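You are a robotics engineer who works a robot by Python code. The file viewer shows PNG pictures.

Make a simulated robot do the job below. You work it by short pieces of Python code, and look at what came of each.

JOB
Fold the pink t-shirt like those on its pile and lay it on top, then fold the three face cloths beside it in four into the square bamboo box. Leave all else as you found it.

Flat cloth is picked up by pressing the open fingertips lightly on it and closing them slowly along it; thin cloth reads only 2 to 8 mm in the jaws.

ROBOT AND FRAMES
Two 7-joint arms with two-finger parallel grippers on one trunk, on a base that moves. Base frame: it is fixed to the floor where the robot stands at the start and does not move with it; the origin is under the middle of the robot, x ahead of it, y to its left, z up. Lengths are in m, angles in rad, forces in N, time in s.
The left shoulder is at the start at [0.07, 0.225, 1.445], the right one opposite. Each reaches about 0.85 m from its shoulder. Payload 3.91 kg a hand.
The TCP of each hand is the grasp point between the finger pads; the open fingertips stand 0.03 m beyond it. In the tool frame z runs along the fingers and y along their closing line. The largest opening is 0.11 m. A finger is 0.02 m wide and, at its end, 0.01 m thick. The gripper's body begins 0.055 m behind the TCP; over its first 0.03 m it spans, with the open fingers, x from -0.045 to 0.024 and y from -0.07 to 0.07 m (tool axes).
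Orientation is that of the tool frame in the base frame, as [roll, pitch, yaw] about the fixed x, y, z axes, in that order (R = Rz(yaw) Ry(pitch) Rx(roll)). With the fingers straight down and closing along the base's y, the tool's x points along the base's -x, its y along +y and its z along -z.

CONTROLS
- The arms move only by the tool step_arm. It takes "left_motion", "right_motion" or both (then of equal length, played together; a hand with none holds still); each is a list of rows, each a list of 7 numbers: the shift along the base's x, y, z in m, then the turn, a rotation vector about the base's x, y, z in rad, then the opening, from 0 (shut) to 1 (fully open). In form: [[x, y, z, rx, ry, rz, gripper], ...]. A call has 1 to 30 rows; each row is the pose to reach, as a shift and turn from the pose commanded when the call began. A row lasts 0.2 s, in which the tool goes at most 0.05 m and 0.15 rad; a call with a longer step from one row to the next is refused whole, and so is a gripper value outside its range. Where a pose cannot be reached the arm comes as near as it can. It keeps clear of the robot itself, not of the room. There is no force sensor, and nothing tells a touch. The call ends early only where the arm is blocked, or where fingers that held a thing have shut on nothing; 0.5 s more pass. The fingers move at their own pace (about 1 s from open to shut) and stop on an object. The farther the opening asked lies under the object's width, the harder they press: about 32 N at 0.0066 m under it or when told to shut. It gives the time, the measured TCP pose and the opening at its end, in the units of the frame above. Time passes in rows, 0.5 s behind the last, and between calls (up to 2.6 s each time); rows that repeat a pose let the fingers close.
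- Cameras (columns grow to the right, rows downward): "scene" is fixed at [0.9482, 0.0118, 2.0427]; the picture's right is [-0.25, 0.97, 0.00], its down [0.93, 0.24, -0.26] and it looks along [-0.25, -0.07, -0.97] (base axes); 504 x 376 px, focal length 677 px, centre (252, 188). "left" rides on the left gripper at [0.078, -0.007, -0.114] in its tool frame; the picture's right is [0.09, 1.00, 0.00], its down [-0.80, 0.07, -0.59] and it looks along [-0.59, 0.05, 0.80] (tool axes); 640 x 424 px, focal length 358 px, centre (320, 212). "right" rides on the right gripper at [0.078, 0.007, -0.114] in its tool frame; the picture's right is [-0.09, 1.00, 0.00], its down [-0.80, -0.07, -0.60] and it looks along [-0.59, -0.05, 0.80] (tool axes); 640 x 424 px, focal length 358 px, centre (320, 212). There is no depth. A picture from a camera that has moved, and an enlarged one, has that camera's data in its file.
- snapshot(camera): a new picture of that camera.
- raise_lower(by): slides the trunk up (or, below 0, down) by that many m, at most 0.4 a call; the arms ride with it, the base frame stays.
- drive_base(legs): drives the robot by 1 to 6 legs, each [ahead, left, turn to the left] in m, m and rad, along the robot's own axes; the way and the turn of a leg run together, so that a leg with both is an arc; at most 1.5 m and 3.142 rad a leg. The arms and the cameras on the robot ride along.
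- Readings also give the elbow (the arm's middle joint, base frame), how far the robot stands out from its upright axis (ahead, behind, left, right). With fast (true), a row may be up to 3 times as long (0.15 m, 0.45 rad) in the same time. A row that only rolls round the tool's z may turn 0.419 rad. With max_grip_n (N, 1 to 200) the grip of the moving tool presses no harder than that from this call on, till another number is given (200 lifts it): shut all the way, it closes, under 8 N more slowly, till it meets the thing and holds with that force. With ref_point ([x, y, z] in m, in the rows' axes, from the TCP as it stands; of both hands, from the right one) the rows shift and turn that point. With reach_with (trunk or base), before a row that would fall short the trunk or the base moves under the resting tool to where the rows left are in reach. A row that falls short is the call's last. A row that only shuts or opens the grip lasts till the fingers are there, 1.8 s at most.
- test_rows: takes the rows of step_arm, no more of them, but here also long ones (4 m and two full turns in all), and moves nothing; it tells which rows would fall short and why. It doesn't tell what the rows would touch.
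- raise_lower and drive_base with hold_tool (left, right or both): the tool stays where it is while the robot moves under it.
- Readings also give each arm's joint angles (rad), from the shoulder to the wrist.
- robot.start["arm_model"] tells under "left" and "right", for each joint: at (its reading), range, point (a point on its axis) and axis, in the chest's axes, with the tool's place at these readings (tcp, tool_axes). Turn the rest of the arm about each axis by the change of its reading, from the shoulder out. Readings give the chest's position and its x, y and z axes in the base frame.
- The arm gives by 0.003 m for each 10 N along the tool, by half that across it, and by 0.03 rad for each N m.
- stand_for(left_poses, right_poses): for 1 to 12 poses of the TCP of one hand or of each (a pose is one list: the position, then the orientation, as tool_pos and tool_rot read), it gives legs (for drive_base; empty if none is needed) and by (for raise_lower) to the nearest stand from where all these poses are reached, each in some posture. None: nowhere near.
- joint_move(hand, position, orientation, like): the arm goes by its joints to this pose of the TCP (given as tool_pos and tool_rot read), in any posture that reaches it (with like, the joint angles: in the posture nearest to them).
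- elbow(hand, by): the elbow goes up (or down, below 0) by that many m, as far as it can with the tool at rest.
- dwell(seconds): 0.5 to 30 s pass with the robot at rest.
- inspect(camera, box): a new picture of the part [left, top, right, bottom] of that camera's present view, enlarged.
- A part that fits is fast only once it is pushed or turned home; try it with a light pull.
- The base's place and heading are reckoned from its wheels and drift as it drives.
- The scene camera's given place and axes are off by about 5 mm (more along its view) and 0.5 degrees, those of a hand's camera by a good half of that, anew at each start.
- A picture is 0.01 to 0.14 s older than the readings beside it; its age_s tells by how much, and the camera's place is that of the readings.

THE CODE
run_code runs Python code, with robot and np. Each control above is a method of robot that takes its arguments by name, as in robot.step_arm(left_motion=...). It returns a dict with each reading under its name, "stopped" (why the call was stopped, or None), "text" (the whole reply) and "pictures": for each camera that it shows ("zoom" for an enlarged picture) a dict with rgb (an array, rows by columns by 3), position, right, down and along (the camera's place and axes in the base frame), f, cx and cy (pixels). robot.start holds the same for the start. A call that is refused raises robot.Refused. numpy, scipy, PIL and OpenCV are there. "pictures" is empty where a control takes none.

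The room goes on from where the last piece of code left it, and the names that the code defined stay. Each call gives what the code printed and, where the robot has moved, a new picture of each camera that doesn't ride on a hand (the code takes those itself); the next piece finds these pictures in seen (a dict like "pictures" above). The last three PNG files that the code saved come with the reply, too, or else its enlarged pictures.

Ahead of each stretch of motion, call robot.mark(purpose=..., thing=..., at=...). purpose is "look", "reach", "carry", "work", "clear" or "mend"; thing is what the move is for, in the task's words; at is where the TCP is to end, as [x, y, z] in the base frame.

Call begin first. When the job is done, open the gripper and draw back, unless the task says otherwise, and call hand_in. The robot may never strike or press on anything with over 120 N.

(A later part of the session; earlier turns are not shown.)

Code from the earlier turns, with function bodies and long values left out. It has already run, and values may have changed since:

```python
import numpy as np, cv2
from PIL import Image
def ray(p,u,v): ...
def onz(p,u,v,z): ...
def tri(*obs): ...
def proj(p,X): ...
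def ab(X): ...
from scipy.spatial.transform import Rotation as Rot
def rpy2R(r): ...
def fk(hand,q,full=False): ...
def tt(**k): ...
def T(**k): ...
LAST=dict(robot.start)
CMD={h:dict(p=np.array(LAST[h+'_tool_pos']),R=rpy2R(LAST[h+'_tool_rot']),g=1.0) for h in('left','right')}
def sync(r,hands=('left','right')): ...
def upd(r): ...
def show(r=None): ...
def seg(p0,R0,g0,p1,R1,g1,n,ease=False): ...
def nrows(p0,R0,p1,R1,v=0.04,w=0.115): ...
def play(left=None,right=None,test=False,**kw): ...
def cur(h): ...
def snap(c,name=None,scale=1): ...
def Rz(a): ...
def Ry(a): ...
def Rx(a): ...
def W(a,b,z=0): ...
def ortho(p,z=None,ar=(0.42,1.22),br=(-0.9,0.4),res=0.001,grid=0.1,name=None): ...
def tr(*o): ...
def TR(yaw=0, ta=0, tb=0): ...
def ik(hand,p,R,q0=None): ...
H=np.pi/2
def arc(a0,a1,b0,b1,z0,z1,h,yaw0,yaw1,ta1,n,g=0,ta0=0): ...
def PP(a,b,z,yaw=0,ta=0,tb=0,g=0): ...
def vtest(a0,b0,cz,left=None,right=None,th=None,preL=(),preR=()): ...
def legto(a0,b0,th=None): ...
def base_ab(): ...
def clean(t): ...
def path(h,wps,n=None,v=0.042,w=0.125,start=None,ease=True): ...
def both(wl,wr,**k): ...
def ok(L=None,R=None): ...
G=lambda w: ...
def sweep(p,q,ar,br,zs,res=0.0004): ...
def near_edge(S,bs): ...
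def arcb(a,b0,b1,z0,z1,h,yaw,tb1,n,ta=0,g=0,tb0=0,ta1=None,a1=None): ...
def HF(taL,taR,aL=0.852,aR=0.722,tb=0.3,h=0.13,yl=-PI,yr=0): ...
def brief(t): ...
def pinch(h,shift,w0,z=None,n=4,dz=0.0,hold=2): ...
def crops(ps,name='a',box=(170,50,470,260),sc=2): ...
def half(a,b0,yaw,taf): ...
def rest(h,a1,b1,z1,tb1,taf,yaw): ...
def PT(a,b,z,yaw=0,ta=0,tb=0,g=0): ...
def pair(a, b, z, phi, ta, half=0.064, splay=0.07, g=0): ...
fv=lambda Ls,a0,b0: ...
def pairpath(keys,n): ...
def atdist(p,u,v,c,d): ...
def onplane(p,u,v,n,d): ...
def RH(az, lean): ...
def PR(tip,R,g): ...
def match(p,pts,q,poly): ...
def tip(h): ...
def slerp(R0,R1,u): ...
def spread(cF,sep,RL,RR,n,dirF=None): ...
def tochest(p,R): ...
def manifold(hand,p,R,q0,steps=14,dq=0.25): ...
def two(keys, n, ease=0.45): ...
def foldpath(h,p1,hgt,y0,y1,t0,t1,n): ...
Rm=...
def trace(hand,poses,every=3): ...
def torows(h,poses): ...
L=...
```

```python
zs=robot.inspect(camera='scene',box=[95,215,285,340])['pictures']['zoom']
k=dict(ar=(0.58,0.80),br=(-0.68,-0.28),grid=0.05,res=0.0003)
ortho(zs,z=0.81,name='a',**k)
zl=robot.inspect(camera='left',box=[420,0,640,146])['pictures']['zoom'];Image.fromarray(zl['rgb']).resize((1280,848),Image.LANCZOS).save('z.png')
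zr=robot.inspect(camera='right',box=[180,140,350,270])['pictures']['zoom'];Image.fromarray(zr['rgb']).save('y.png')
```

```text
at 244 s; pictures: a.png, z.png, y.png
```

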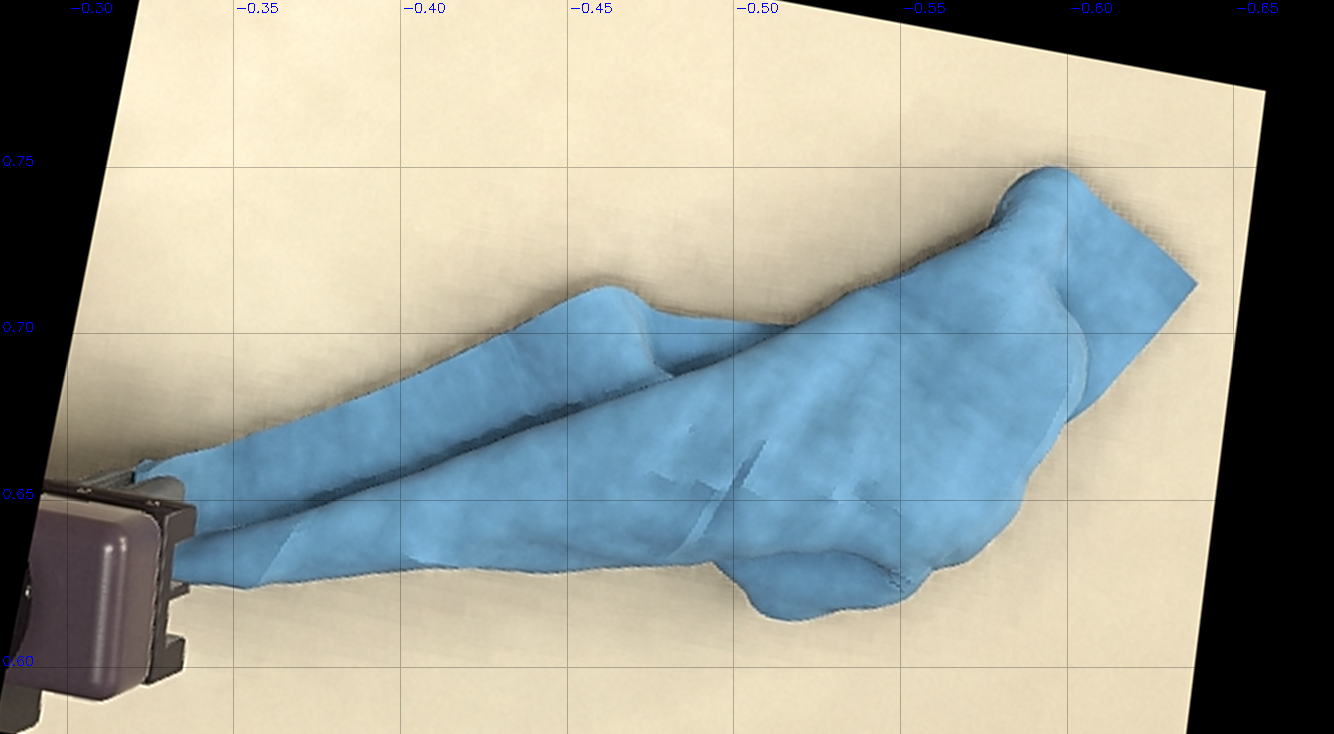

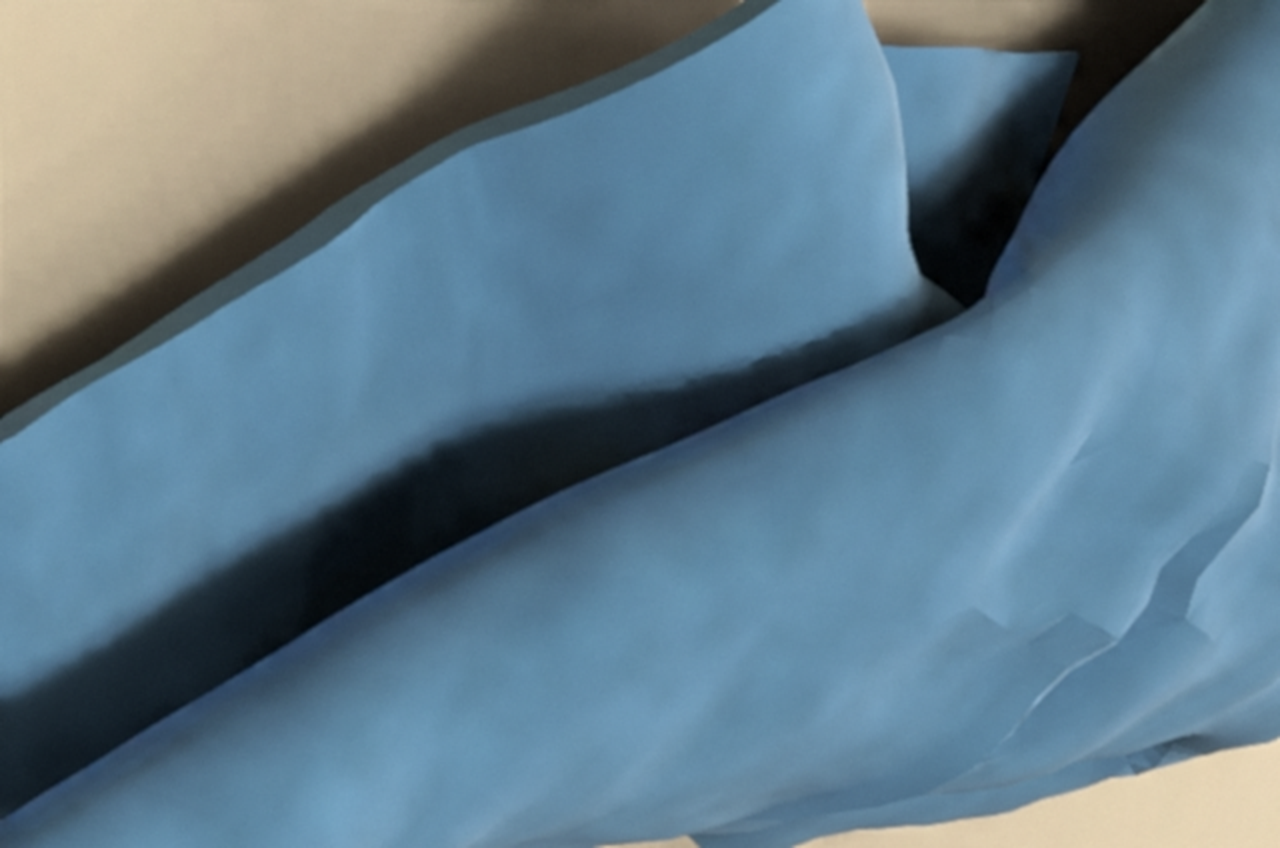

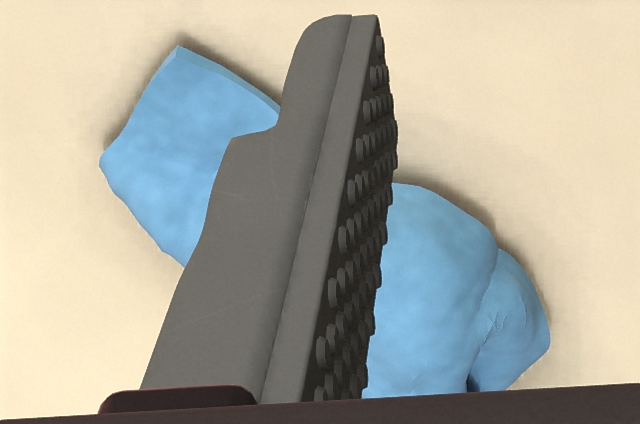

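```python
print(ab(onz(zl,1078/2,52/2,0.804)),ab(onz(zl,890/2,45/2,0.804)),ab(onz(zl,985/2,295/2,0.804)))
Rm=path('right',[PT(0.70,-0.60,0.91,H,0,0.03,G(0.028)),PT(0.735,-0.522,0.865,H,0,0,G(0.028))])
if ok(None,Rm):
    robot.mark(purpose='reach',thing='blue face cloth, second corner',at=PT(0.71,-0.516,0.801,H)[0].tolist())
    r=play(None,Rm);show()
    V47r=snap('right','right',1.6);V47l=snap('left')
    k=dict(ar=(0.62,0.80),br=(-0.64,-0.42),grid=0.02,res=0.0003)
    Image.fromarray(np.hstack([ortho(V47r,z=0.804,**k),ortho(V47l,z=0.804,**k)])).save('a.png')
```

```text
[ 0.7144 -0.5265  0.804 ] [ 0.7169 -0.4987  0.804 ] [ 0.6915 -0.5271  0.804 ]
left [ 0.7429 -0.0057  0.8553] ab [ 0.6697 -0.3217  0.8553] [ 2.745 -0.037  0.337] w 0.0037 err [-0.001   0.0013 -0.0003] q [1.079, 0.719, -2.176, 1.566, -0.349, -0.066, -0.955]
right [ 0.8868 -0.1588  0.8954] ab [ 0.7346 -0.5215  0.8954] [ 3.14   0.005 -1.122] w 0.0288 err [-0.0006  0.0003  0.0004] q [0.7, 0.335, -1.262, 1.276, -1.215, -0.742, 0.656]
t 246.1 stopped None base [0.4926, -0.2843, 0.437] chest [0.4949, -0.2789, 1.4448]
at 246 s; pictures: scene, right.png, a.png
```

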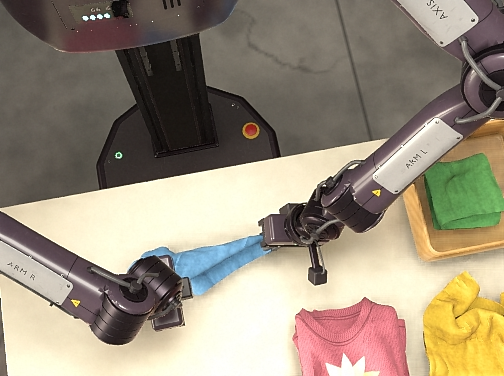

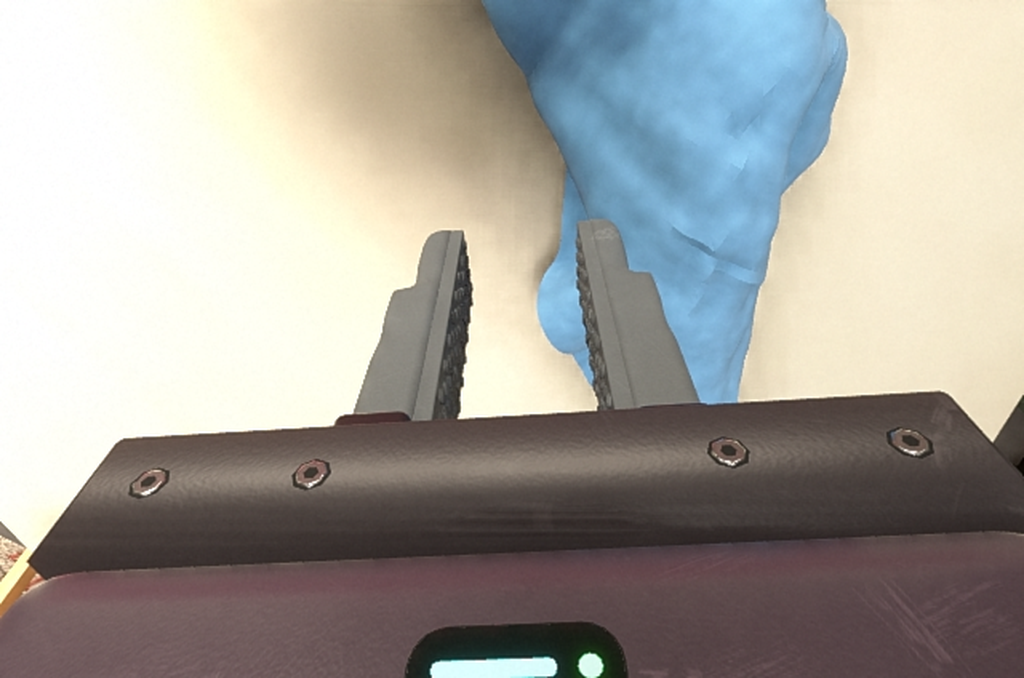

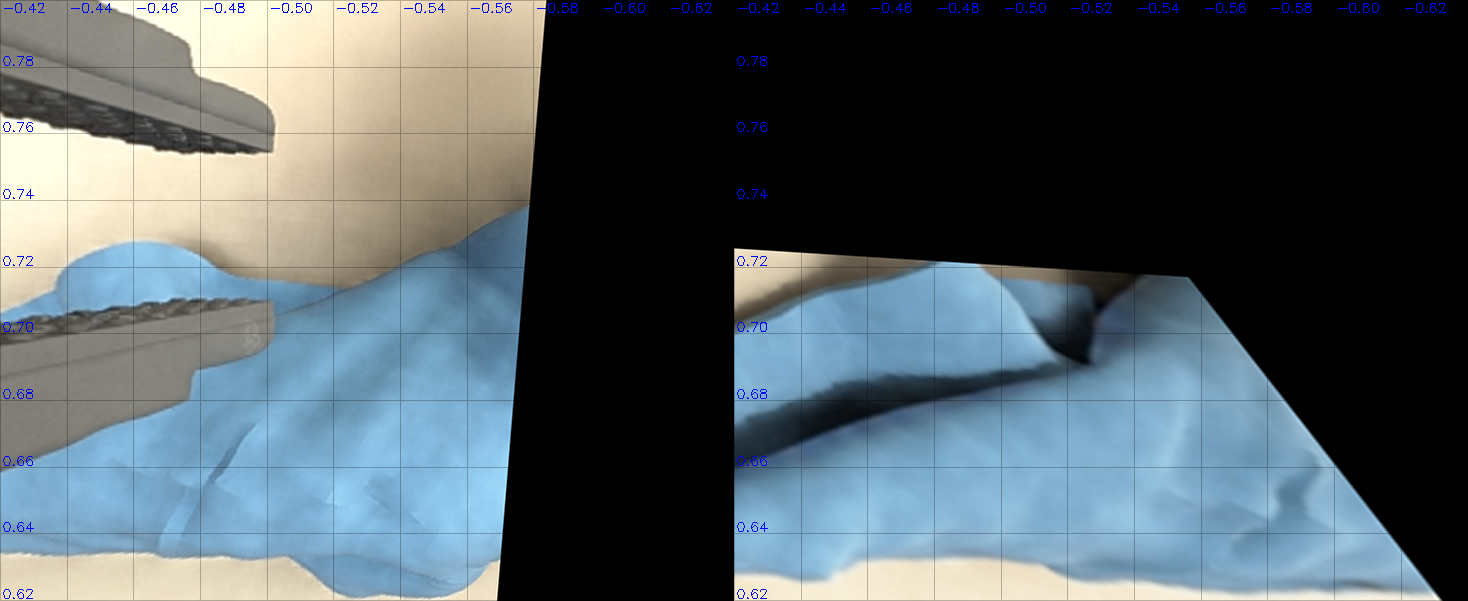

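```python
L=path('left',[PT(0.635,-0.345,0.87,-3.4,0,-0.35),PT(0.575,-0.365,0.885,-3.5,0.1,-0.3)],v=0.025)
if ok(L):
    robot.mark(purpose='work',thing='blue face cloth, uncover its corner',at=L[-1][0].tolist())
    r=play(L);show()
    V48r=snap('right','right',1.6);V48l=snap('left','left',1.6)
    k=dict(ar=(0.58,0.80),br=(-0.64,-0.40),grid=0.02,res=0.0004)
    Image.fromarray(np.hstack([ortho(V48r,z=0.804,**k),ortho(V48l,z=0.804,**k)])).save('a.png')
```

```text
left [ 0.6679 -0.0787  0.9134] ab [ 0.5707 -0.3558  0.9134] [ 2.895 -0.194  0.092] w 0.0037 err [-0.0014 -0.0003 -0.0001] q [1.03, 0.833, -2.176, 2.012, -0.339, -0.592, -1.204]
right [ 0.8872 -0.1587  0.895 ] ab [ 0.735  -0.5216  0.895 ] [ 3.14   0.005 -1.122] w 0.0288 err [-0.0002  0.0004  0.    ] q [0.7, 0.332, -1.264, 1.269, -1.21, -0.74, 0.651]
t 248.2 stopped None base [0.4926, -0.2843, 0.437] chest [0.4942, -0.2792, 1.4454]
at 248 s; pictures: scene, right.png, left.png, a.png
```

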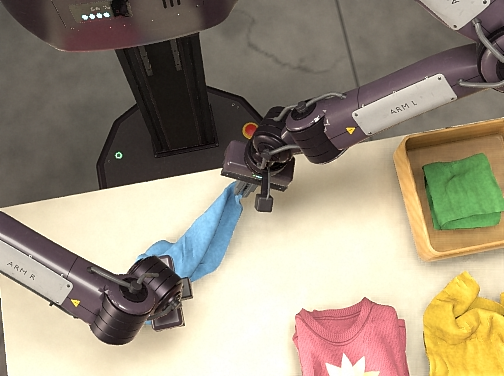

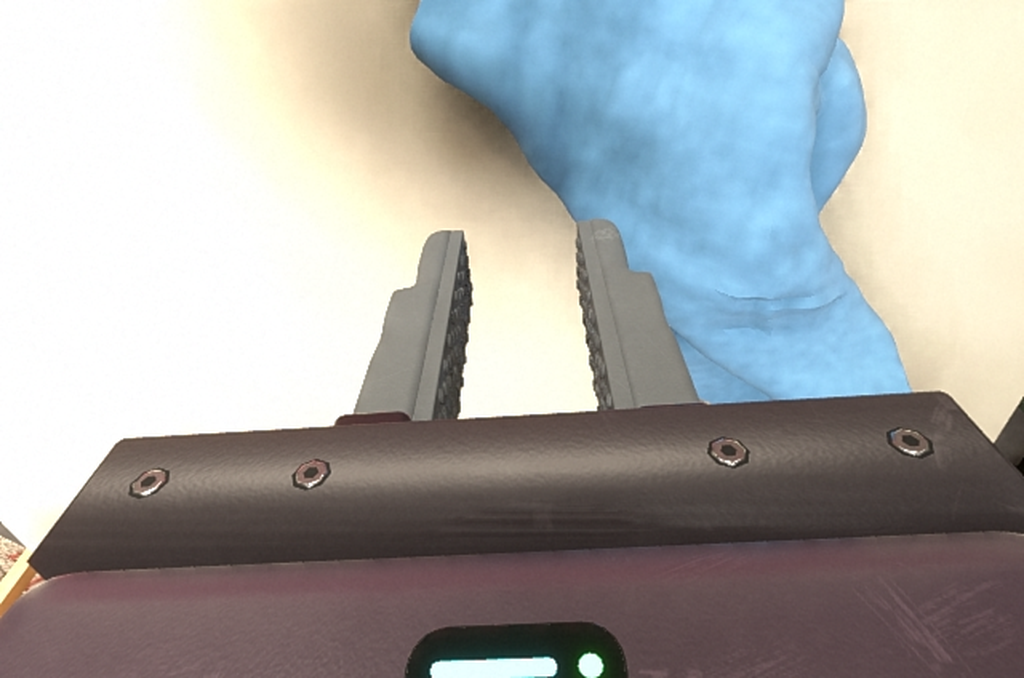

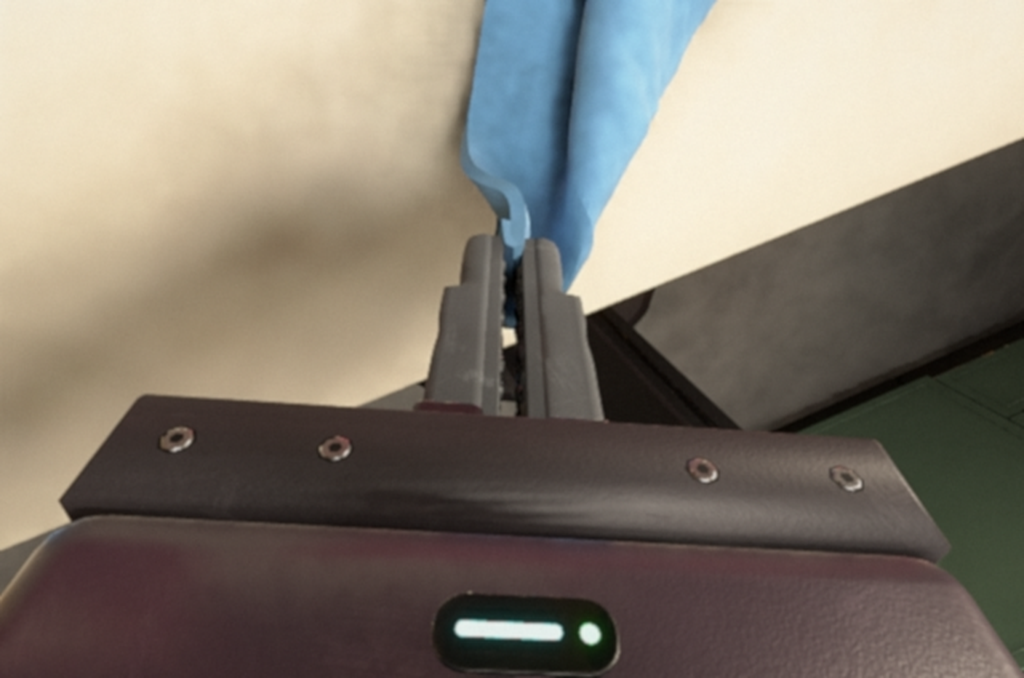

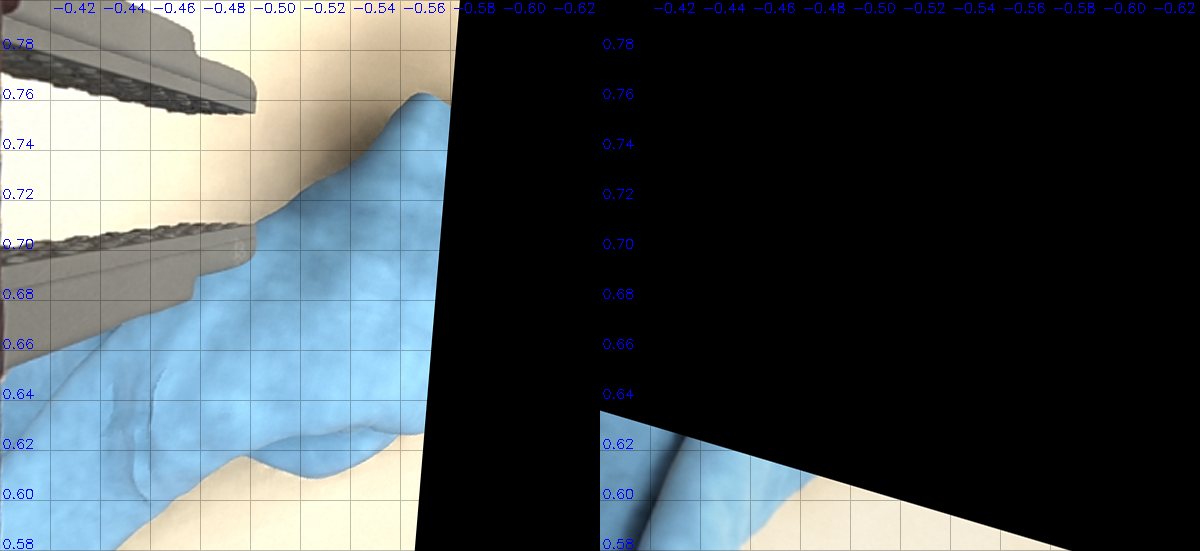

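```python
show()
print(base_ab())
for h in ['left','right']:
    print(h, ab(tip(h)), cur(h))
s=snap('scene','s.png',2)
l=snap('left','l.png',1.5)
r_=snap('right','r.png',1.5)
```

```text
left [ 0.6679 -0.0787  0.9134] ab [ 0.5707 -0.3558  0.9134] [ 2.895 -0.194  0.092] w 0.0037 err [-0.0014 -0.0003 -0.0001] q [1.03, 0.833, -2.176, 2.012, -0.339, -0.592, -1.204]
right [ 0.8872 -0.1587  0.895 ] ab [ 0.735  -0.5216  0.895 ] [ 3.14   0.005 -1.122] w 0.0288 err [-0.0002  0.0004  0.    ] q [0.7, 0.332, -1.264, 1.269, -1.21, -0.74, 0.651]
t 248.2 stopped None base [0.4926, -0.2843, 0.437] chest [0.4942, -0.2792, 1.4454]
[ 0.3245 -0.4671 -0.0031]
left [ 0.575 -0.365  0.885] (array([ 0.6693, -0.0784,  0.9135]), array([[ 0.9764,  0.0404,  0.2122],
       [ 0.0894, -0.9698, -0.2267],
       [ 0.1966,  0.2403, -0.9506]]), 0.0)
right [ 0.735 -0.522  0.865] (array([ 0.8874, -0.1591,  0.895 ]), array([[ 0.4261, -0.9047, -0.    ],
       [-0.9047, -0.4261, -0.    ],
       [ 0.    ,  0.    , -1.    ]]), 0.2545454545454546)
at 248 s; pictures: s.png.png, l.png.png, r.png.png
```

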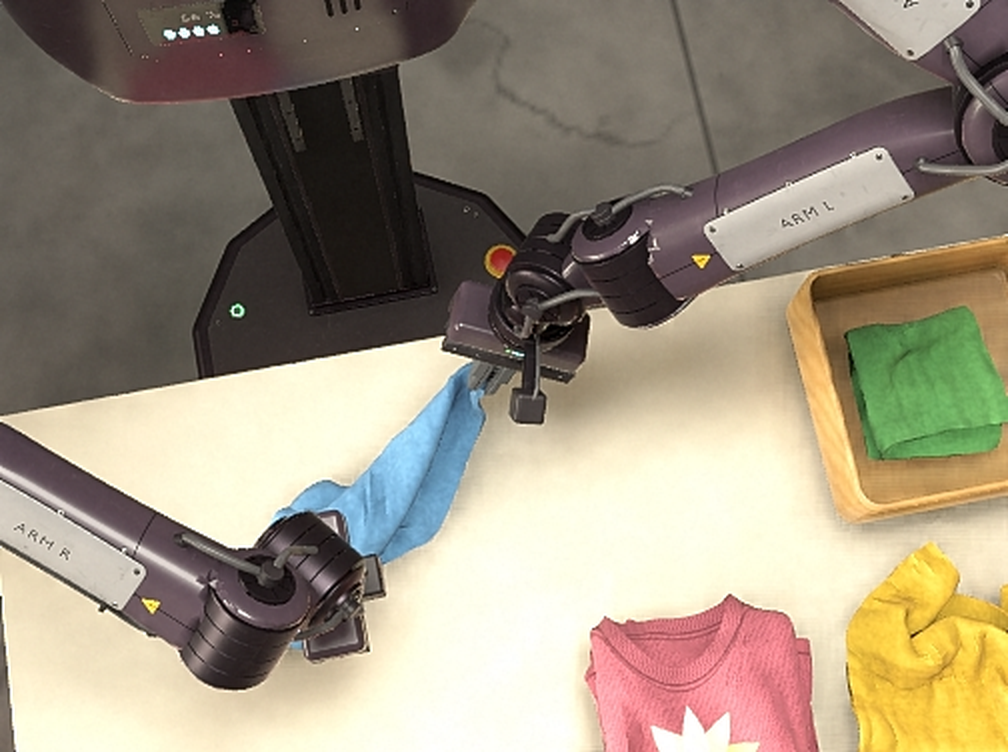

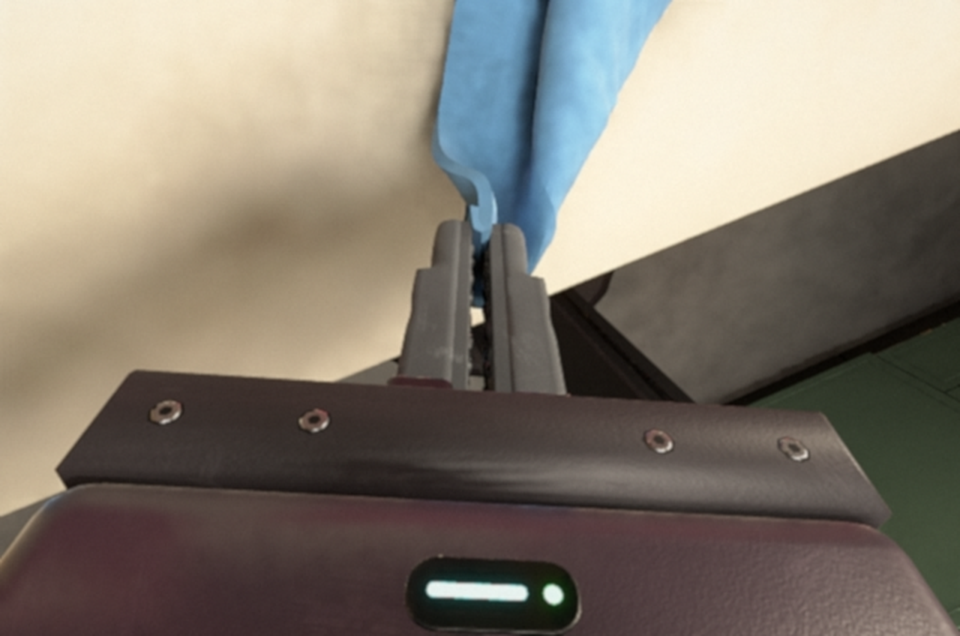

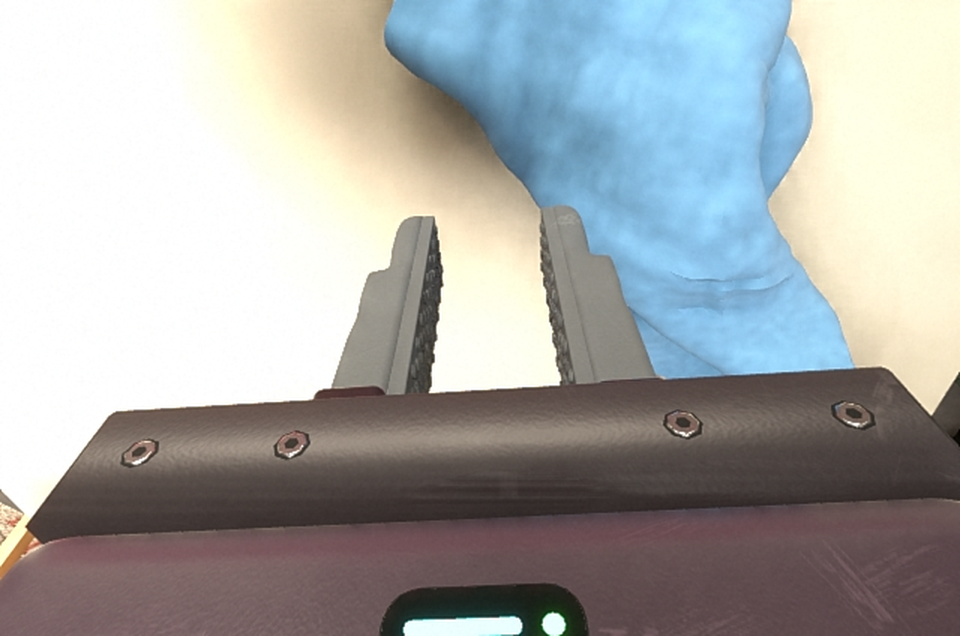

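```python
for az in [H, 1.0]:
    R=RH(az,1.1); print(az, np.round([ab(R[:,0]),ab(R[:,1]),ab(R[:,2])],2))
wl=[PT(0.60,-0.37,0.95,-3.7,0.1,-0.25,0),PT(0.70,-0.39,1.10,-4.2,0.1,-0.15,0),PT(0.77,-0.40,1.20,-4.7,0.1,-0.1,0)]
wr=[PT(0.745,-0.56,0.92,H,0,0.15,G(0.03)),PR(W(0.75,-0.60,0.97),RH(H,0.8),G(0.03)),PR(W(0.75,-0.58,0.98),RH(H,1.1),G(0.03))]
L,R=both(wl,wr)
print(len(L),len(R))
print(brief(play(L,R,test=True)))
```

```text
1.5707963267948966 [[-0.   -0.45 -0.89]
 [-1.    0.    0.  ]
 [ 0.    0.89 -0.45]]
1.0 [[-0.25 -0.38 -0.89]
 [-0.84  0.54  0.  ]
 [ 0.48  0.75 -0.45]]
11 11
OK
at 248 s; pictures: scene
```

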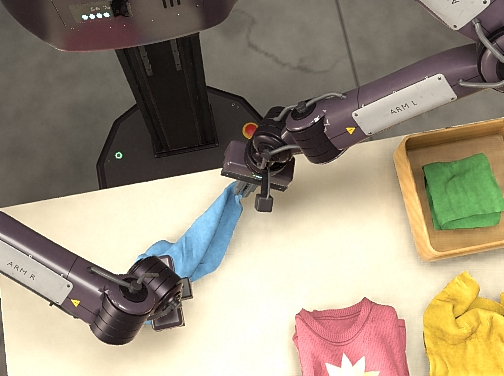

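```python
robot.mark(purpose='work',thing='blue face cloth',at=list(map(float,wl[-1][0])))
r=play(L,R)
show()
s=snap('scene','s',2)
l=snap('left','l',1.5)
r_=snap('right','r',1.5)
```

```text
left [ 0.8623 -0.0322  1.2292] ab [ 0.7664 -0.3965  1.2292] [-3.039 -0.098 -1.128] w 0.0037 err [-0.0008  0.0002 -0.0005] q [1.991, 0.536, -1.894, 1.983, -1.218, 0.195, -1.681]
right [ 0.9363 -0.2287  0.9941] ab [ 0.7496 -0.6058  0.9941] [-3.133  1.101 -1.115] w 0.0288 err [-0.0007  0.0007  0.0005] q [0.419, 0.824, -0.843, 1.368, -1.012, 0.497, 0.105]
t 251.6 stopped None base [0.4926, -0.2843, 0.437] chest [0.4958, -0.2806, 1.4452]
at 254 s; pictures: scene, s.png, l.png, r.png
```

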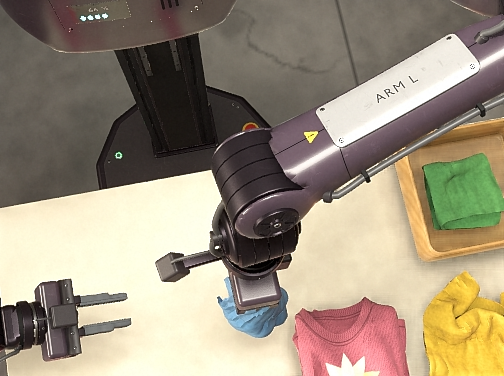

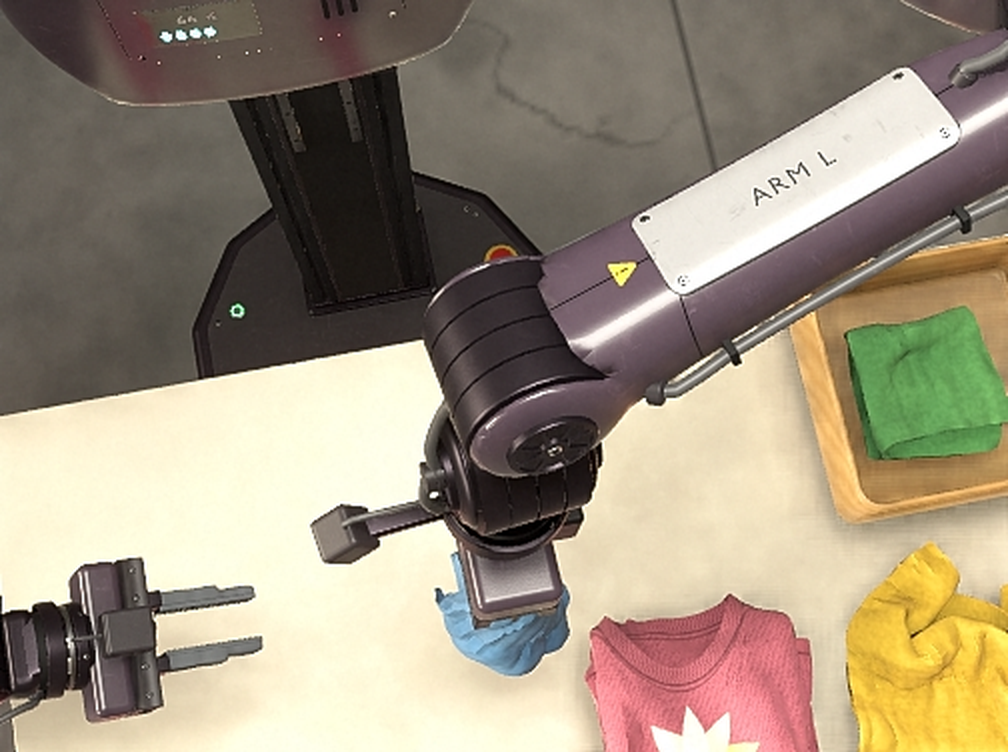

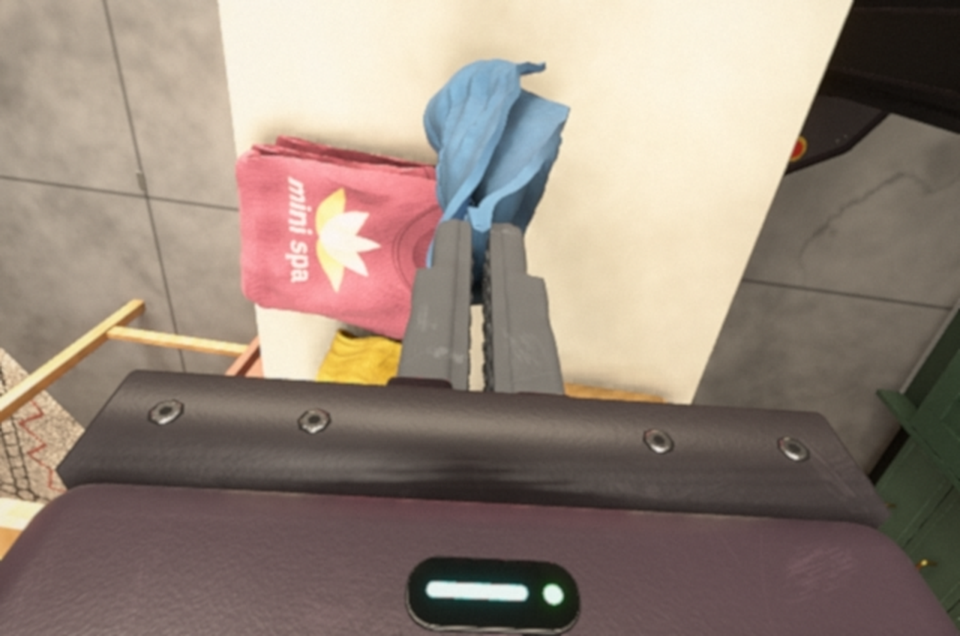

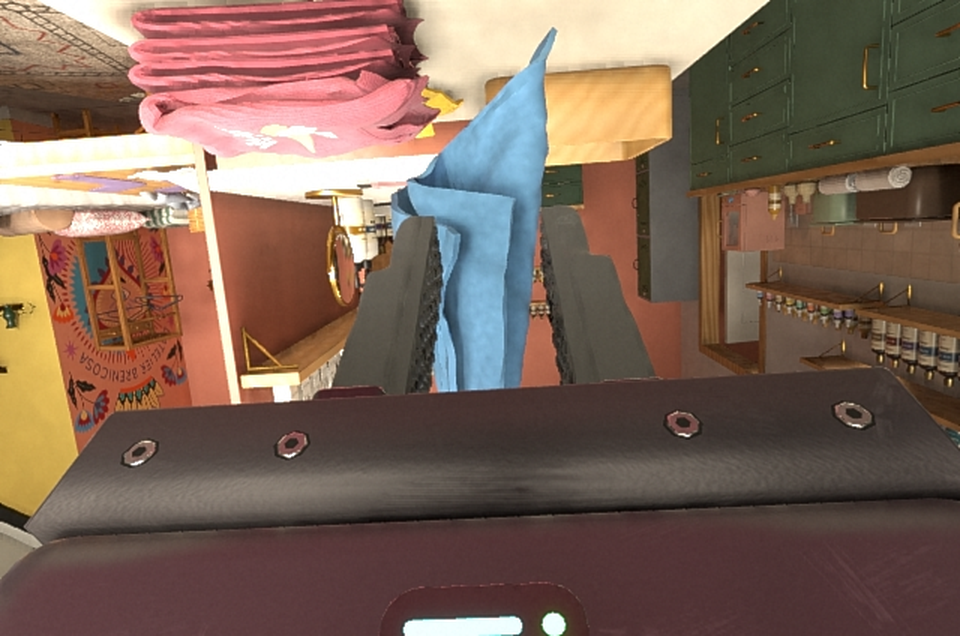

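```python
from PIL import Image
def zoom(cam,box,name,rot=False):
    z=robot.inspect(camera=cam,box=list(box))['pictures']['zoom']
    im=Image.fromarray(z['rgb'].astype('uint8'))
    if rot: im=im.rotate(180)
    im.save(name+'.png'); print(name,im.size)
    return z
zr=zoom('right',(220,0,420,270),'zr')
zl=zoom('left',(250,20,410,180),'zl')
zs=zoom('scene',(190,255,310,355),'zs')
```

```text
zr (640, 424)
zl (640, 424)
zs (504, 376)
at 257 s; pictures: zr.png, zl.png, zs.png
```

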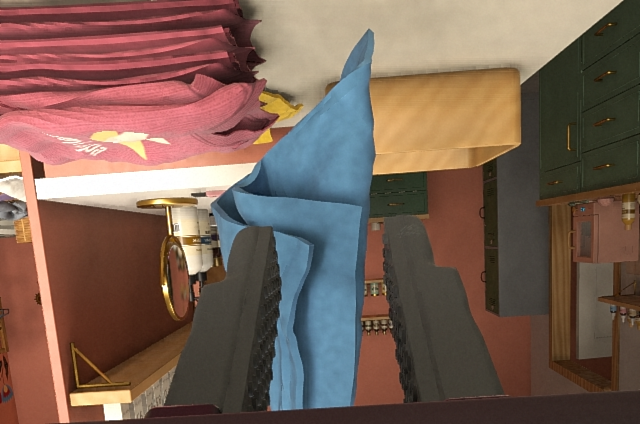

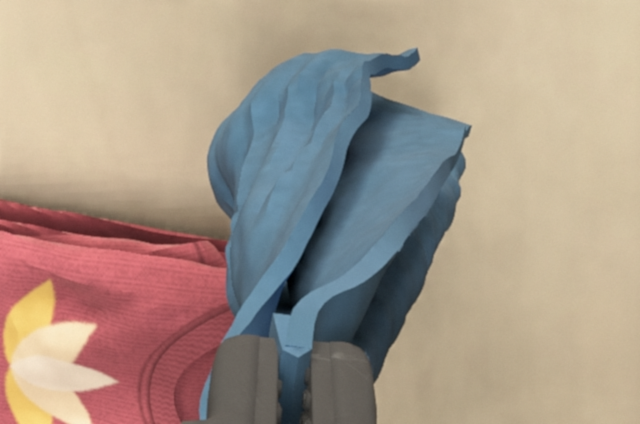

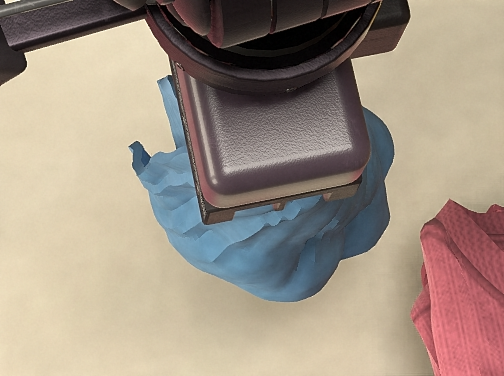

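```python
print('Q'); Q=tr((zl,468,128),(zr,361,206)); tr((zl,468,128),(zs,165,78)); tr((zr,361,206),(zs,165,78))
print('P'); P=tr((zl,416,55),(zr,312,244)); tr((zl,416,55),(zs,135,143));tr((zr,312,244),(zs,135,143))
for p,u,v in [(zl,468,128),(zl,416,55)]:
    pass
print(Q,P)
```

```text
Q
[ 0.7277 -0.4094  0.9592] [0.0017 0.0017]
[ 0.7191 -0.4082  0.9695] [0.0083 0.0083]
[ 0.7196 -0.4054  0.9602] [0.0097 0.0097]
P
[ 0.7543 -0.4341  0.9785] [0.0039 0.0039]
[ 0.7435 -0.4281  0.9761] [0.0089 0.0089]
[ 0.7479 -0.4229  0.9797] [0.0109 0.0109]
[ 0.7277 -0.4094  0.9592] [ 0.7543 -0.4341  0.9785]
at 257 s; pictures: none, as the robot has not moved
```

```python
for nm,(u,v),z in [('Qbot',(372,93),0.955),('Q',(468,128),0.959),('Pbot',(345,50),0.975),('Pbot2',(290,60),0.965),('P',(416,55),0.9785)]:
    print(nm, ab(onz(zl,u,v,z)))
def rotab(p,c,ang):
    d=np.array(p[:2])-c; ca,sa=np.cos(ang),np.sin(ang)
    return np.array([c[0]+ca*d[0]-sa*d[1],c[1]+sa*d[0]+ca*d[1],p[2]])
c=np.array([0.77,-0.40])
for dy,az in [(0,0.2),(0.3,0.5),(0.6,0.8),(0.9,1.1)]:
    q=rotab(Q,c,dy)
    d=np.array([np.cos(az),np.sin(az),0])
    g=q+0.02*d+[0,0,0.01]; pre=g-0.06*d
    wl=[PT(0.77,-0.40,1.20,-4.7+dy,0.1,-0.1,0)]
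    wr=[PR(W(*pre),RH(az,1.1),G(0.026)),PR(W(*g),RH(az,1.1),G(0.026))]
    L,R=both(wl,wr)
    print(dy,az,q,brief(play(L,R,test=True)))
```

```text
Qbot [ 0.7642 -0.4172  0.955 ]
Q [ 0.726  -0.4095  0.959 ]
Pbot [ 0.7756 -0.4325  0.975 ]
Pbot2 [ 0.7959 -0.4262  0.965 ]
P [ 0.7504 -0.4339  0.9785]
0 0.2 [ 0.7277 -0.4094  0.9592] OK
0.3 0.5 [ 0.7324 -0.4215  0.9592] OK
0.6 0.8 [ 0.7404 -0.4317  0.9592] OK
0.9 1.1 [ 0.7511 -0.439   0.9592] OK
at 259 s; pictures: scene
```

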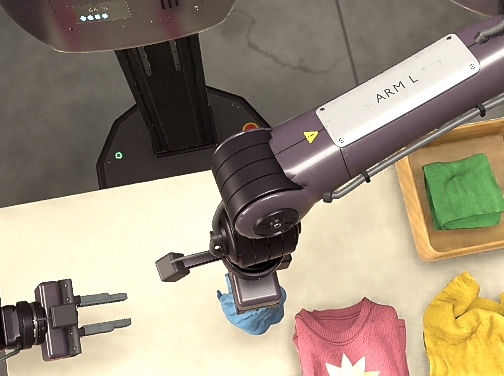

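```python
dy,az=0.95,0.75
q=rotab(Q,c,dy); d=np.array([np.cos(az),np.sin(az),0])
g=q+0.02*d+[0,0,0.012]; pre=g-0.055*d+[0,0,0.012]
wl=[PT(0.77,-0.40,1.20,-4.7+dy,0.1,-0.1,0)]
wr=[PR(W(*(pre-0.04*d+[0,0,0.005])),RH(az+0.15,1.1),G(0.024)),PR(W(*pre),RH(az,1.1),G(0.024))]
L,R=both(wl,wr)
print(len(L),g,pre)
if ok(L,R):
    robot.mark(purpose='reach',thing='blue face cloth',at=list(map(float,wr[-1][0])))
    play(L,R); show()
zr=zoom('right',(200,40,440,280),'zr')
zl=zoom('left',(230,0,430,200),'zl')
zs=zoom('scene',(170,240,310,355),'zs')
```

```text
8 [ 0.7677 -0.4262  0.9712] [ 0.7275 -0.4637  0.9832]
left [ 0.862  -0.0317  1.2298] ab [ 0.7663 -0.3959  1.2298] [ 3.119 -0.136 -0.173] w 0.0037 err [-0.0011  0.0007  0.0001] q [1.965, 0.536, -1.864, 1.969, -1.248, 0.19, -0.745]
right [ 0.8456 -0.134   0.9968] ab [ 0.7079 -0.4815  0.9968] [-3.135  1.099 -1.943] w 0.0248 err [-0.0002  0.0004  0.    ] q [-0.29, 0.553, -0.682, 1.906, -0.03, -0.223, 0.225]
t 261.5 stopped None base [0.4926, -0.2843, 0.437] chest [0.4942, -0.2803, 1.4454]
zr (640, 424)
zl (640, 424)
zs (504, 376)
at 263 s; pictures: scene, zr.png, zl.png, zs.png
```

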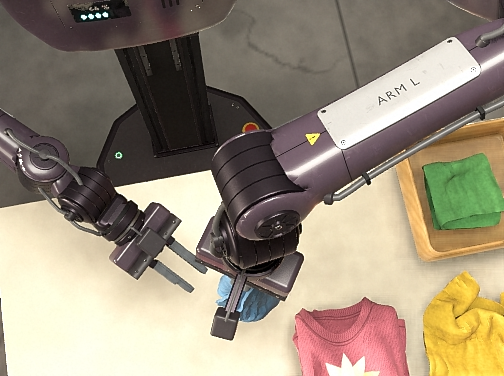

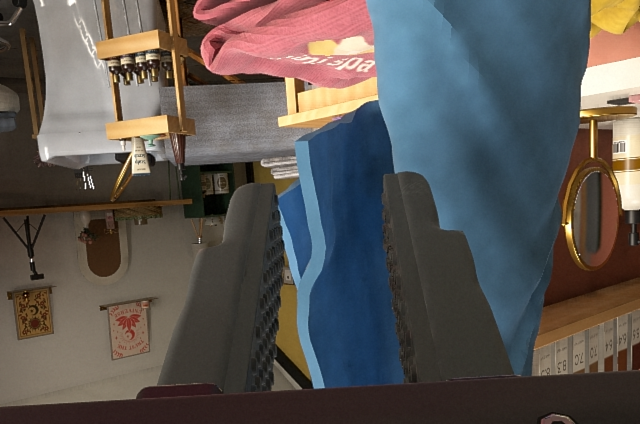

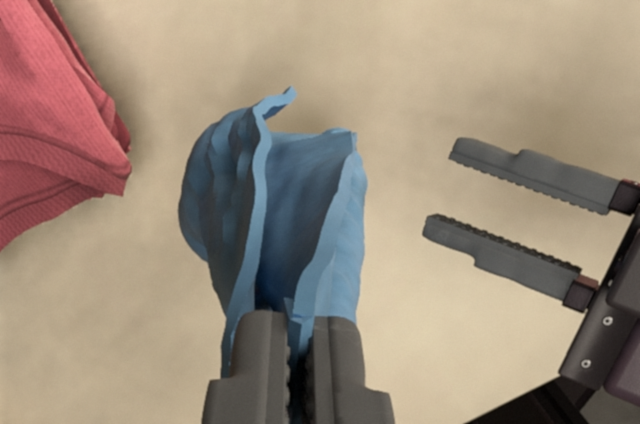

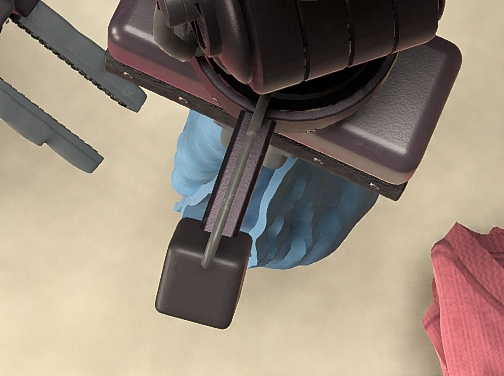

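```python
Q2=tr((zl,355,132),(zr,301,140))
P2=tr((zl,292,89),(zr,283,192))
for nm,(u,v),z in [('Qbot',(275,133),0.955),('Qbot',(320,133),0.957),('f1',(452,152),0.983),('f2',(426,226),0.983)]:
    print(nm, ab(onz(zl,u,v,z)))
print(tr((zl,340,200),(zr,318,240)))
print(ab(tip('right')))
n=np.array([-d[1],d[0],0])
print('rel', (Q2-ab(tip('right')))@d, (Q2-ab(tip('right')))@n, (P2-ab(tip('right')))@d, (P2-ab(tip('right')))@n)
```

```text
[ 0.7649 -0.4375  0.9599] [0.0008 0.0008]
[ 0.7976 -0.4211  0.9754] [0.0006 0.0006]
Qbot [ 0.7841 -0.4044  0.955 ]
Qbot [ 0.7732 -0.4233  0.957 ]
f1 [ 0.7383 -0.4718  0.983 ]
f2 [ 0.7142 -0.4468  0.983 ]
[ 0.7559 -0.4256  0.9941] [0.0112 0.0112]
[ 0.7559 -0.4256  0.9941]
[ 0.7275 -0.4637  0.9832]
rel 0.04523990512682538 -0.0062563618628878005 0.08031108066606632 -0.016596526192733267
at 263 s; pictures: none, as the robot has not moved
```

```python
t0=ab(tip('right'))
for uv in [(380,100),(392,170),(301,140),(318,240),(308,300)]:
    out=[]
    for dist in [0.17,0.19,0.21,0.23]:
        X=ab(atdist(zr,*uv,dist)); out.append(np.round([(X-t0)@d,(X-t0)@n,X[2]],3))
    print(uv,out)
for uv in [(355,131),(366,180),(352,165),(335,220),(360,300)]:
    print(uv,[np.round([(ab(onz(zl,*uv,z))-t0)@d,(ab(onz(zl,*uv,z))-t0)@n,z],3) for z in (0.9,0.96,0.98,1.0,1.05)])
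```

```text
Traceback (most recent call last):
  File "code118", line 5, in <module>
    X=ab(atdist(zr,*uv,dist)); out.append(np.round([(X-t0)@d,(X-t0)@n,X[2]],3))
         ~~~~~~^^^^^^^^^^^^^
TypeError: atdist() missing 1 required positional argument: 'd'
at 263 s; pictures: none, as the robot has not moved
```

```python
def rayof(p,u,v):
    dd=np.array(p['along'])+np.array(p['right'])*(u-p['cx'])/p['f']+np.array(p['down'])*(v-p['cy'])/p['f']
    return np.array(p['position']),dd/np.linalg.norm(dd)
for uv in [(380,100),(392,170),(301,140),(318,240),(308,300)]:
    out=[]
    o,dd=rayof(zr,*uv)
    for dist in [0.17,0.19,0.21,0.23]:
        X=ab(o+dd*dist); out.append(np.round([(X-t0)@d,(X-t0)@n,X[2]],3))
    print(uv,*out)
for uv in [(355,131),(366,180),(352,165),(335,220),(360,300)]:
    print(uv,*[np.round([(ab(onz(zl,*uv,z))-t0)@d,(ab(onz(zl,*uv,z))-t0)@n,z],3) for z in (0.9,0.96,0.98,1.0,1.05)])
```

```text
(380, 100) [0.004 0.018 0.955] [0.024 0.019 0.953] [0.044 0.02  0.95 ] [0.064 0.022 0.947]
(392, 170) [0.006 0.02  0.973] [0.026 0.022 0.972] [0.046 0.023 0.972] [0.066 0.025 0.971]
(301, 140) [ 0.005 -0.003  0.964] [ 0.025 -0.004  0.962] [ 0.045 -0.005  0.96 ] [ 0.065 -0.007  0.958]
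(318, 240) [ 0.006 -0.001  0.99 ] [ 0.026 -0.002  0.991] [ 0.046 -0.002  0.992] [ 0.066 -0.003  0.994]
(308, 300) [ 0.004 -0.004  1.005] [ 0.024 -0.006  1.009] [ 0.043 -0.007  1.012] [ 0.063 -0.009  1.015]
(355, 131) [ 0.038 -0.003  0.9  ] [ 0.045 -0.007  0.96 ] [ 0.048 -0.009  0.98 ] [ 0.05 -0.01  1.  ] [ 0.057 -0.014  1.05 ]
(366, 180) [0.023 0.02  0.9  ] [0.033 0.012 0.96 ] [0.036 0.01  0.98 ] [0.039 0.007 1.   ] [0.047 0.001 1.05 ]
(352, 165) [0.034 0.014 0.9  ] [0.042 0.008 0.96 ] [0.045 0.005 0.98 ] [0.047 0.003 1.   ] [ 0.054 -0.002  1.05 ]
(335, 220) [0.033 0.046 0.9  ] [0.042 0.035 0.96 ] [0.044 0.032 0.98 ] [0.047 0.028 1.   ] [0.054 0.019 1.05 ]
(360, 300) [0.004 0.088 0.9  ] [0.016 0.071 0.96 ] [0.02  0.066 0.98 ] [0.024 0.06  1.   ] [0.034 0.047 1.05 ]
at 263 s; pictures: none, as the robot has not moved
```

```python
g=t0+0.067*d-0.002*n; g[2]=0.973
mid=t0+0.04*d-0.004*n; mid[2]=0.977
R=path('right',[PR(W(*mid),RH(0.82,1.1),G(0.024)),PR(W(*g),RH(0.88,1.1),G(0.024))],n=4)
R=R+[PR(W(*g),RH(0.88,1.1),0)]
robot.mark(purpose='reach',thing='blue face cloth',at=list(map(float,R[-1][0])))
play(None,R); show()
zr=zoom('right',(200,40,440,280),'zr')
zl=zoom('left',(230,0,430,200),'zl')
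```

```text
left [ 0.8621 -0.0315  1.2297] ab [ 0.7665 -0.3958  1.2297] [ 3.119 -0.136 -0.173] w 0.0037 err [-0.001   0.0009 -0.    ] q [1.965, 0.538, -1.864, 1.97, -1.248, 0.19, -0.745]
right [ 0.876  -0.0734  0.9866] ab [ 0.7612 -0.4396  0.9866] [-3.138  1.1   -1.819] w 0.0037 err [ 0.0001  0.0006 -0.    ] q [-0.049, 0.438, -0.717, 1.7, -0.223, -0.218, 0.264]
t 265.2 stopped None base [0.4926, -0.2843, 0.437] chest [0.4948, -0.2799, 1.4454]
zr (640, 424)
zl (640, 424)
at 266 s; pictures: scene, zr.png, zl.png
```

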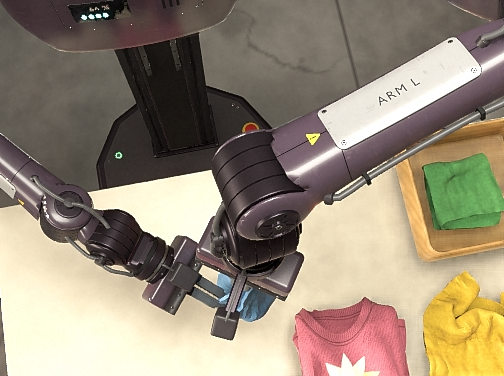

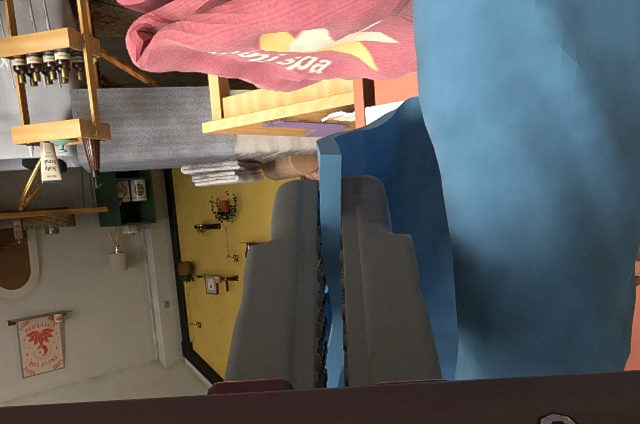

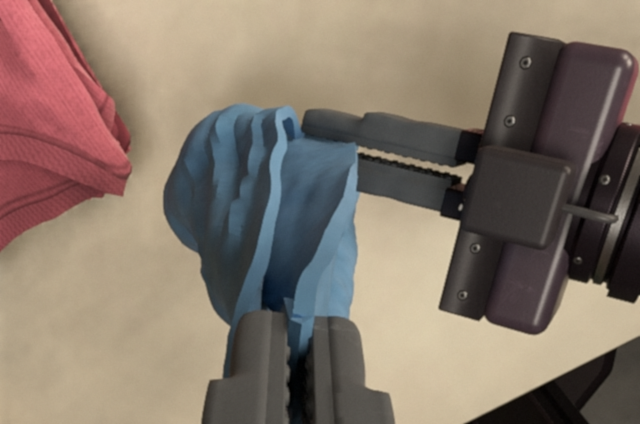

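```python
print(np.linalg.norm(tip('left')-tip('right')))
def tipof(P): return ab(P[0]+0.03*P[1][:,2])
RL=TR(-4.7,0.1,-0.1); RR=TR(H,0.1,0.1)
try:
    L,R=spread(np.array([0.78,-0.47,1.10]),0.224,RL,RR,14)
    for a_,b_ in zip(L,R): print(tipof(a_),tipof(b_),round(np.linalg.norm(tipof(a_)-tipof(b_)),3))
except Exception as e: print(e)
```

```text
0.22797454609376633
[ 0.7585 -0.4079  1.1988] [ 0.7663 -0.4416  0.9753] 0.226
[ 0.7435 -0.4184  1.1967] [ 0.7511 -0.4701  0.979 ] 0.224
[ 0.7257 -0.4314  1.1933] [ 0.7329 -0.5037  0.9842] 0.221
[ 0.7055 -0.4468  1.1884] [ 0.7124 -0.541   0.9911] 0.219
[ 0.6837 -0.4644  1.1821] [ 0.69   -0.5807  0.9997] 0.216
[ 0.6607 -0.4838  1.1744] [ 0.6664 -0.6216  1.0097] 0.215
[ 0.6372 -0.5048  1.1655] [ 0.6422 -0.6625  1.021 ] 0.214
[ 0.6137 -0.5269  1.1558] [ 0.6179 -0.7023  1.0331] 0.214
[ 0.5908 -0.5494  1.1454] [ 0.5942 -0.74    1.0458] 0.215
[ 0.5691 -0.572   1.1348] [ 0.5717 -0.7748  1.0587] 0.217
[ 0.5491 -0.5937  1.1245] [ 0.551  -0.8058  1.0711] 0.219
[ 0.5315 -0.6139  1.1148] [ 0.5326 -0.8322  1.0825] 0.221
[ 0.5167 -0.6315  1.1065] [ 0.5172 -0.8536  1.0923] 0.223
[ 0.5054 -0.6455  1.1   ] [ 0.5054 -0.8695  1.1   ] 0.224
at 266 s; pictures: none, as the robot has not moved
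```

```python
L,R=spread(W(0.795,-0.48,1.09),0.224,RL,RR,12)
for a_,b_ in zip(L,R): print(tipof(a_),tipof(b_),round(np.linalg.norm(tipof(a_)-tipof(b_)),3))
if ok(L,R):
    robot.mark(purpose='work',thing='blue face cloth',at=list(map(float,R[-1][0])))
    play(L,R); show()
s=snap('scene','s',2)
l=snap('left','l',1.5)
r_=snap('right','r',1.5)
```

```text
[ 0.7712 -0.3951  1.198 ] [ 0.7789 -0.4316  0.9753] 0.226
[ 0.7727 -0.3891  1.1945] [ 0.7802 -0.4474  0.9793] 0.223
[ 0.7747 -0.3825  1.189 ] [ 0.7817 -0.4656  0.9854] 0.22
[ 0.7769 -0.3761  1.1814] [ 0.7834 -0.4851  0.9937] 0.217
[ 0.7794 -0.3705  1.1718] [ 0.7852 -0.5047  1.004 ] 0.215
[ 0.782  -0.3661  1.1605] [ 0.787  -0.5237  1.016 ] 0.214
[ 0.7846 -0.3631  1.148 ] [ 0.7887 -0.5412  1.0292] 0.214
[ 0.7872 -0.3617  1.1348] [ 0.7903 -0.5567  1.0431] 0.216
[ 0.7896 -0.3618  1.1216] [ 0.7918 -0.5696  1.057 ] 0.218
[ 0.7918 -0.3633  1.1091] [ 0.7931 -0.5798  1.07  ] 0.22
[ 0.7936 -0.3656  1.0983] [ 0.7942 -0.5872  1.0813] 0.222
[ 0.795 -0.368  1.09 ] [ 0.795 -0.592  1.09 ] 0.224
left [0.873  0.0053 1.1204] ab [ 0.7921 -0.3672  1.1204] [-3.035 -0.105 -1.133] w 0.0037 err [ 0.0009 -0.0019  0.0007] q [1.836, 0.534, -2.114, 1.866, -0.99, 0.024, -1.834]
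right [ 0.9696 -0.2002  1.1203] ab [ 0.7919 -0.5942  1.1203] [-3.04   0.098 -1.121] w 0.0037 err [-0.0004  0.0006  0.0006] q [1.271, 0.712, -1.395, 1.81, -1.461, -0.267, 1.04]
t 271.0 stopped None base [0.4926, -0.2843, 0.437] chest [0.4965, -0.2794, 1.4458]
at 271 s; pictures: scene, s.png, l.png, r.png
```

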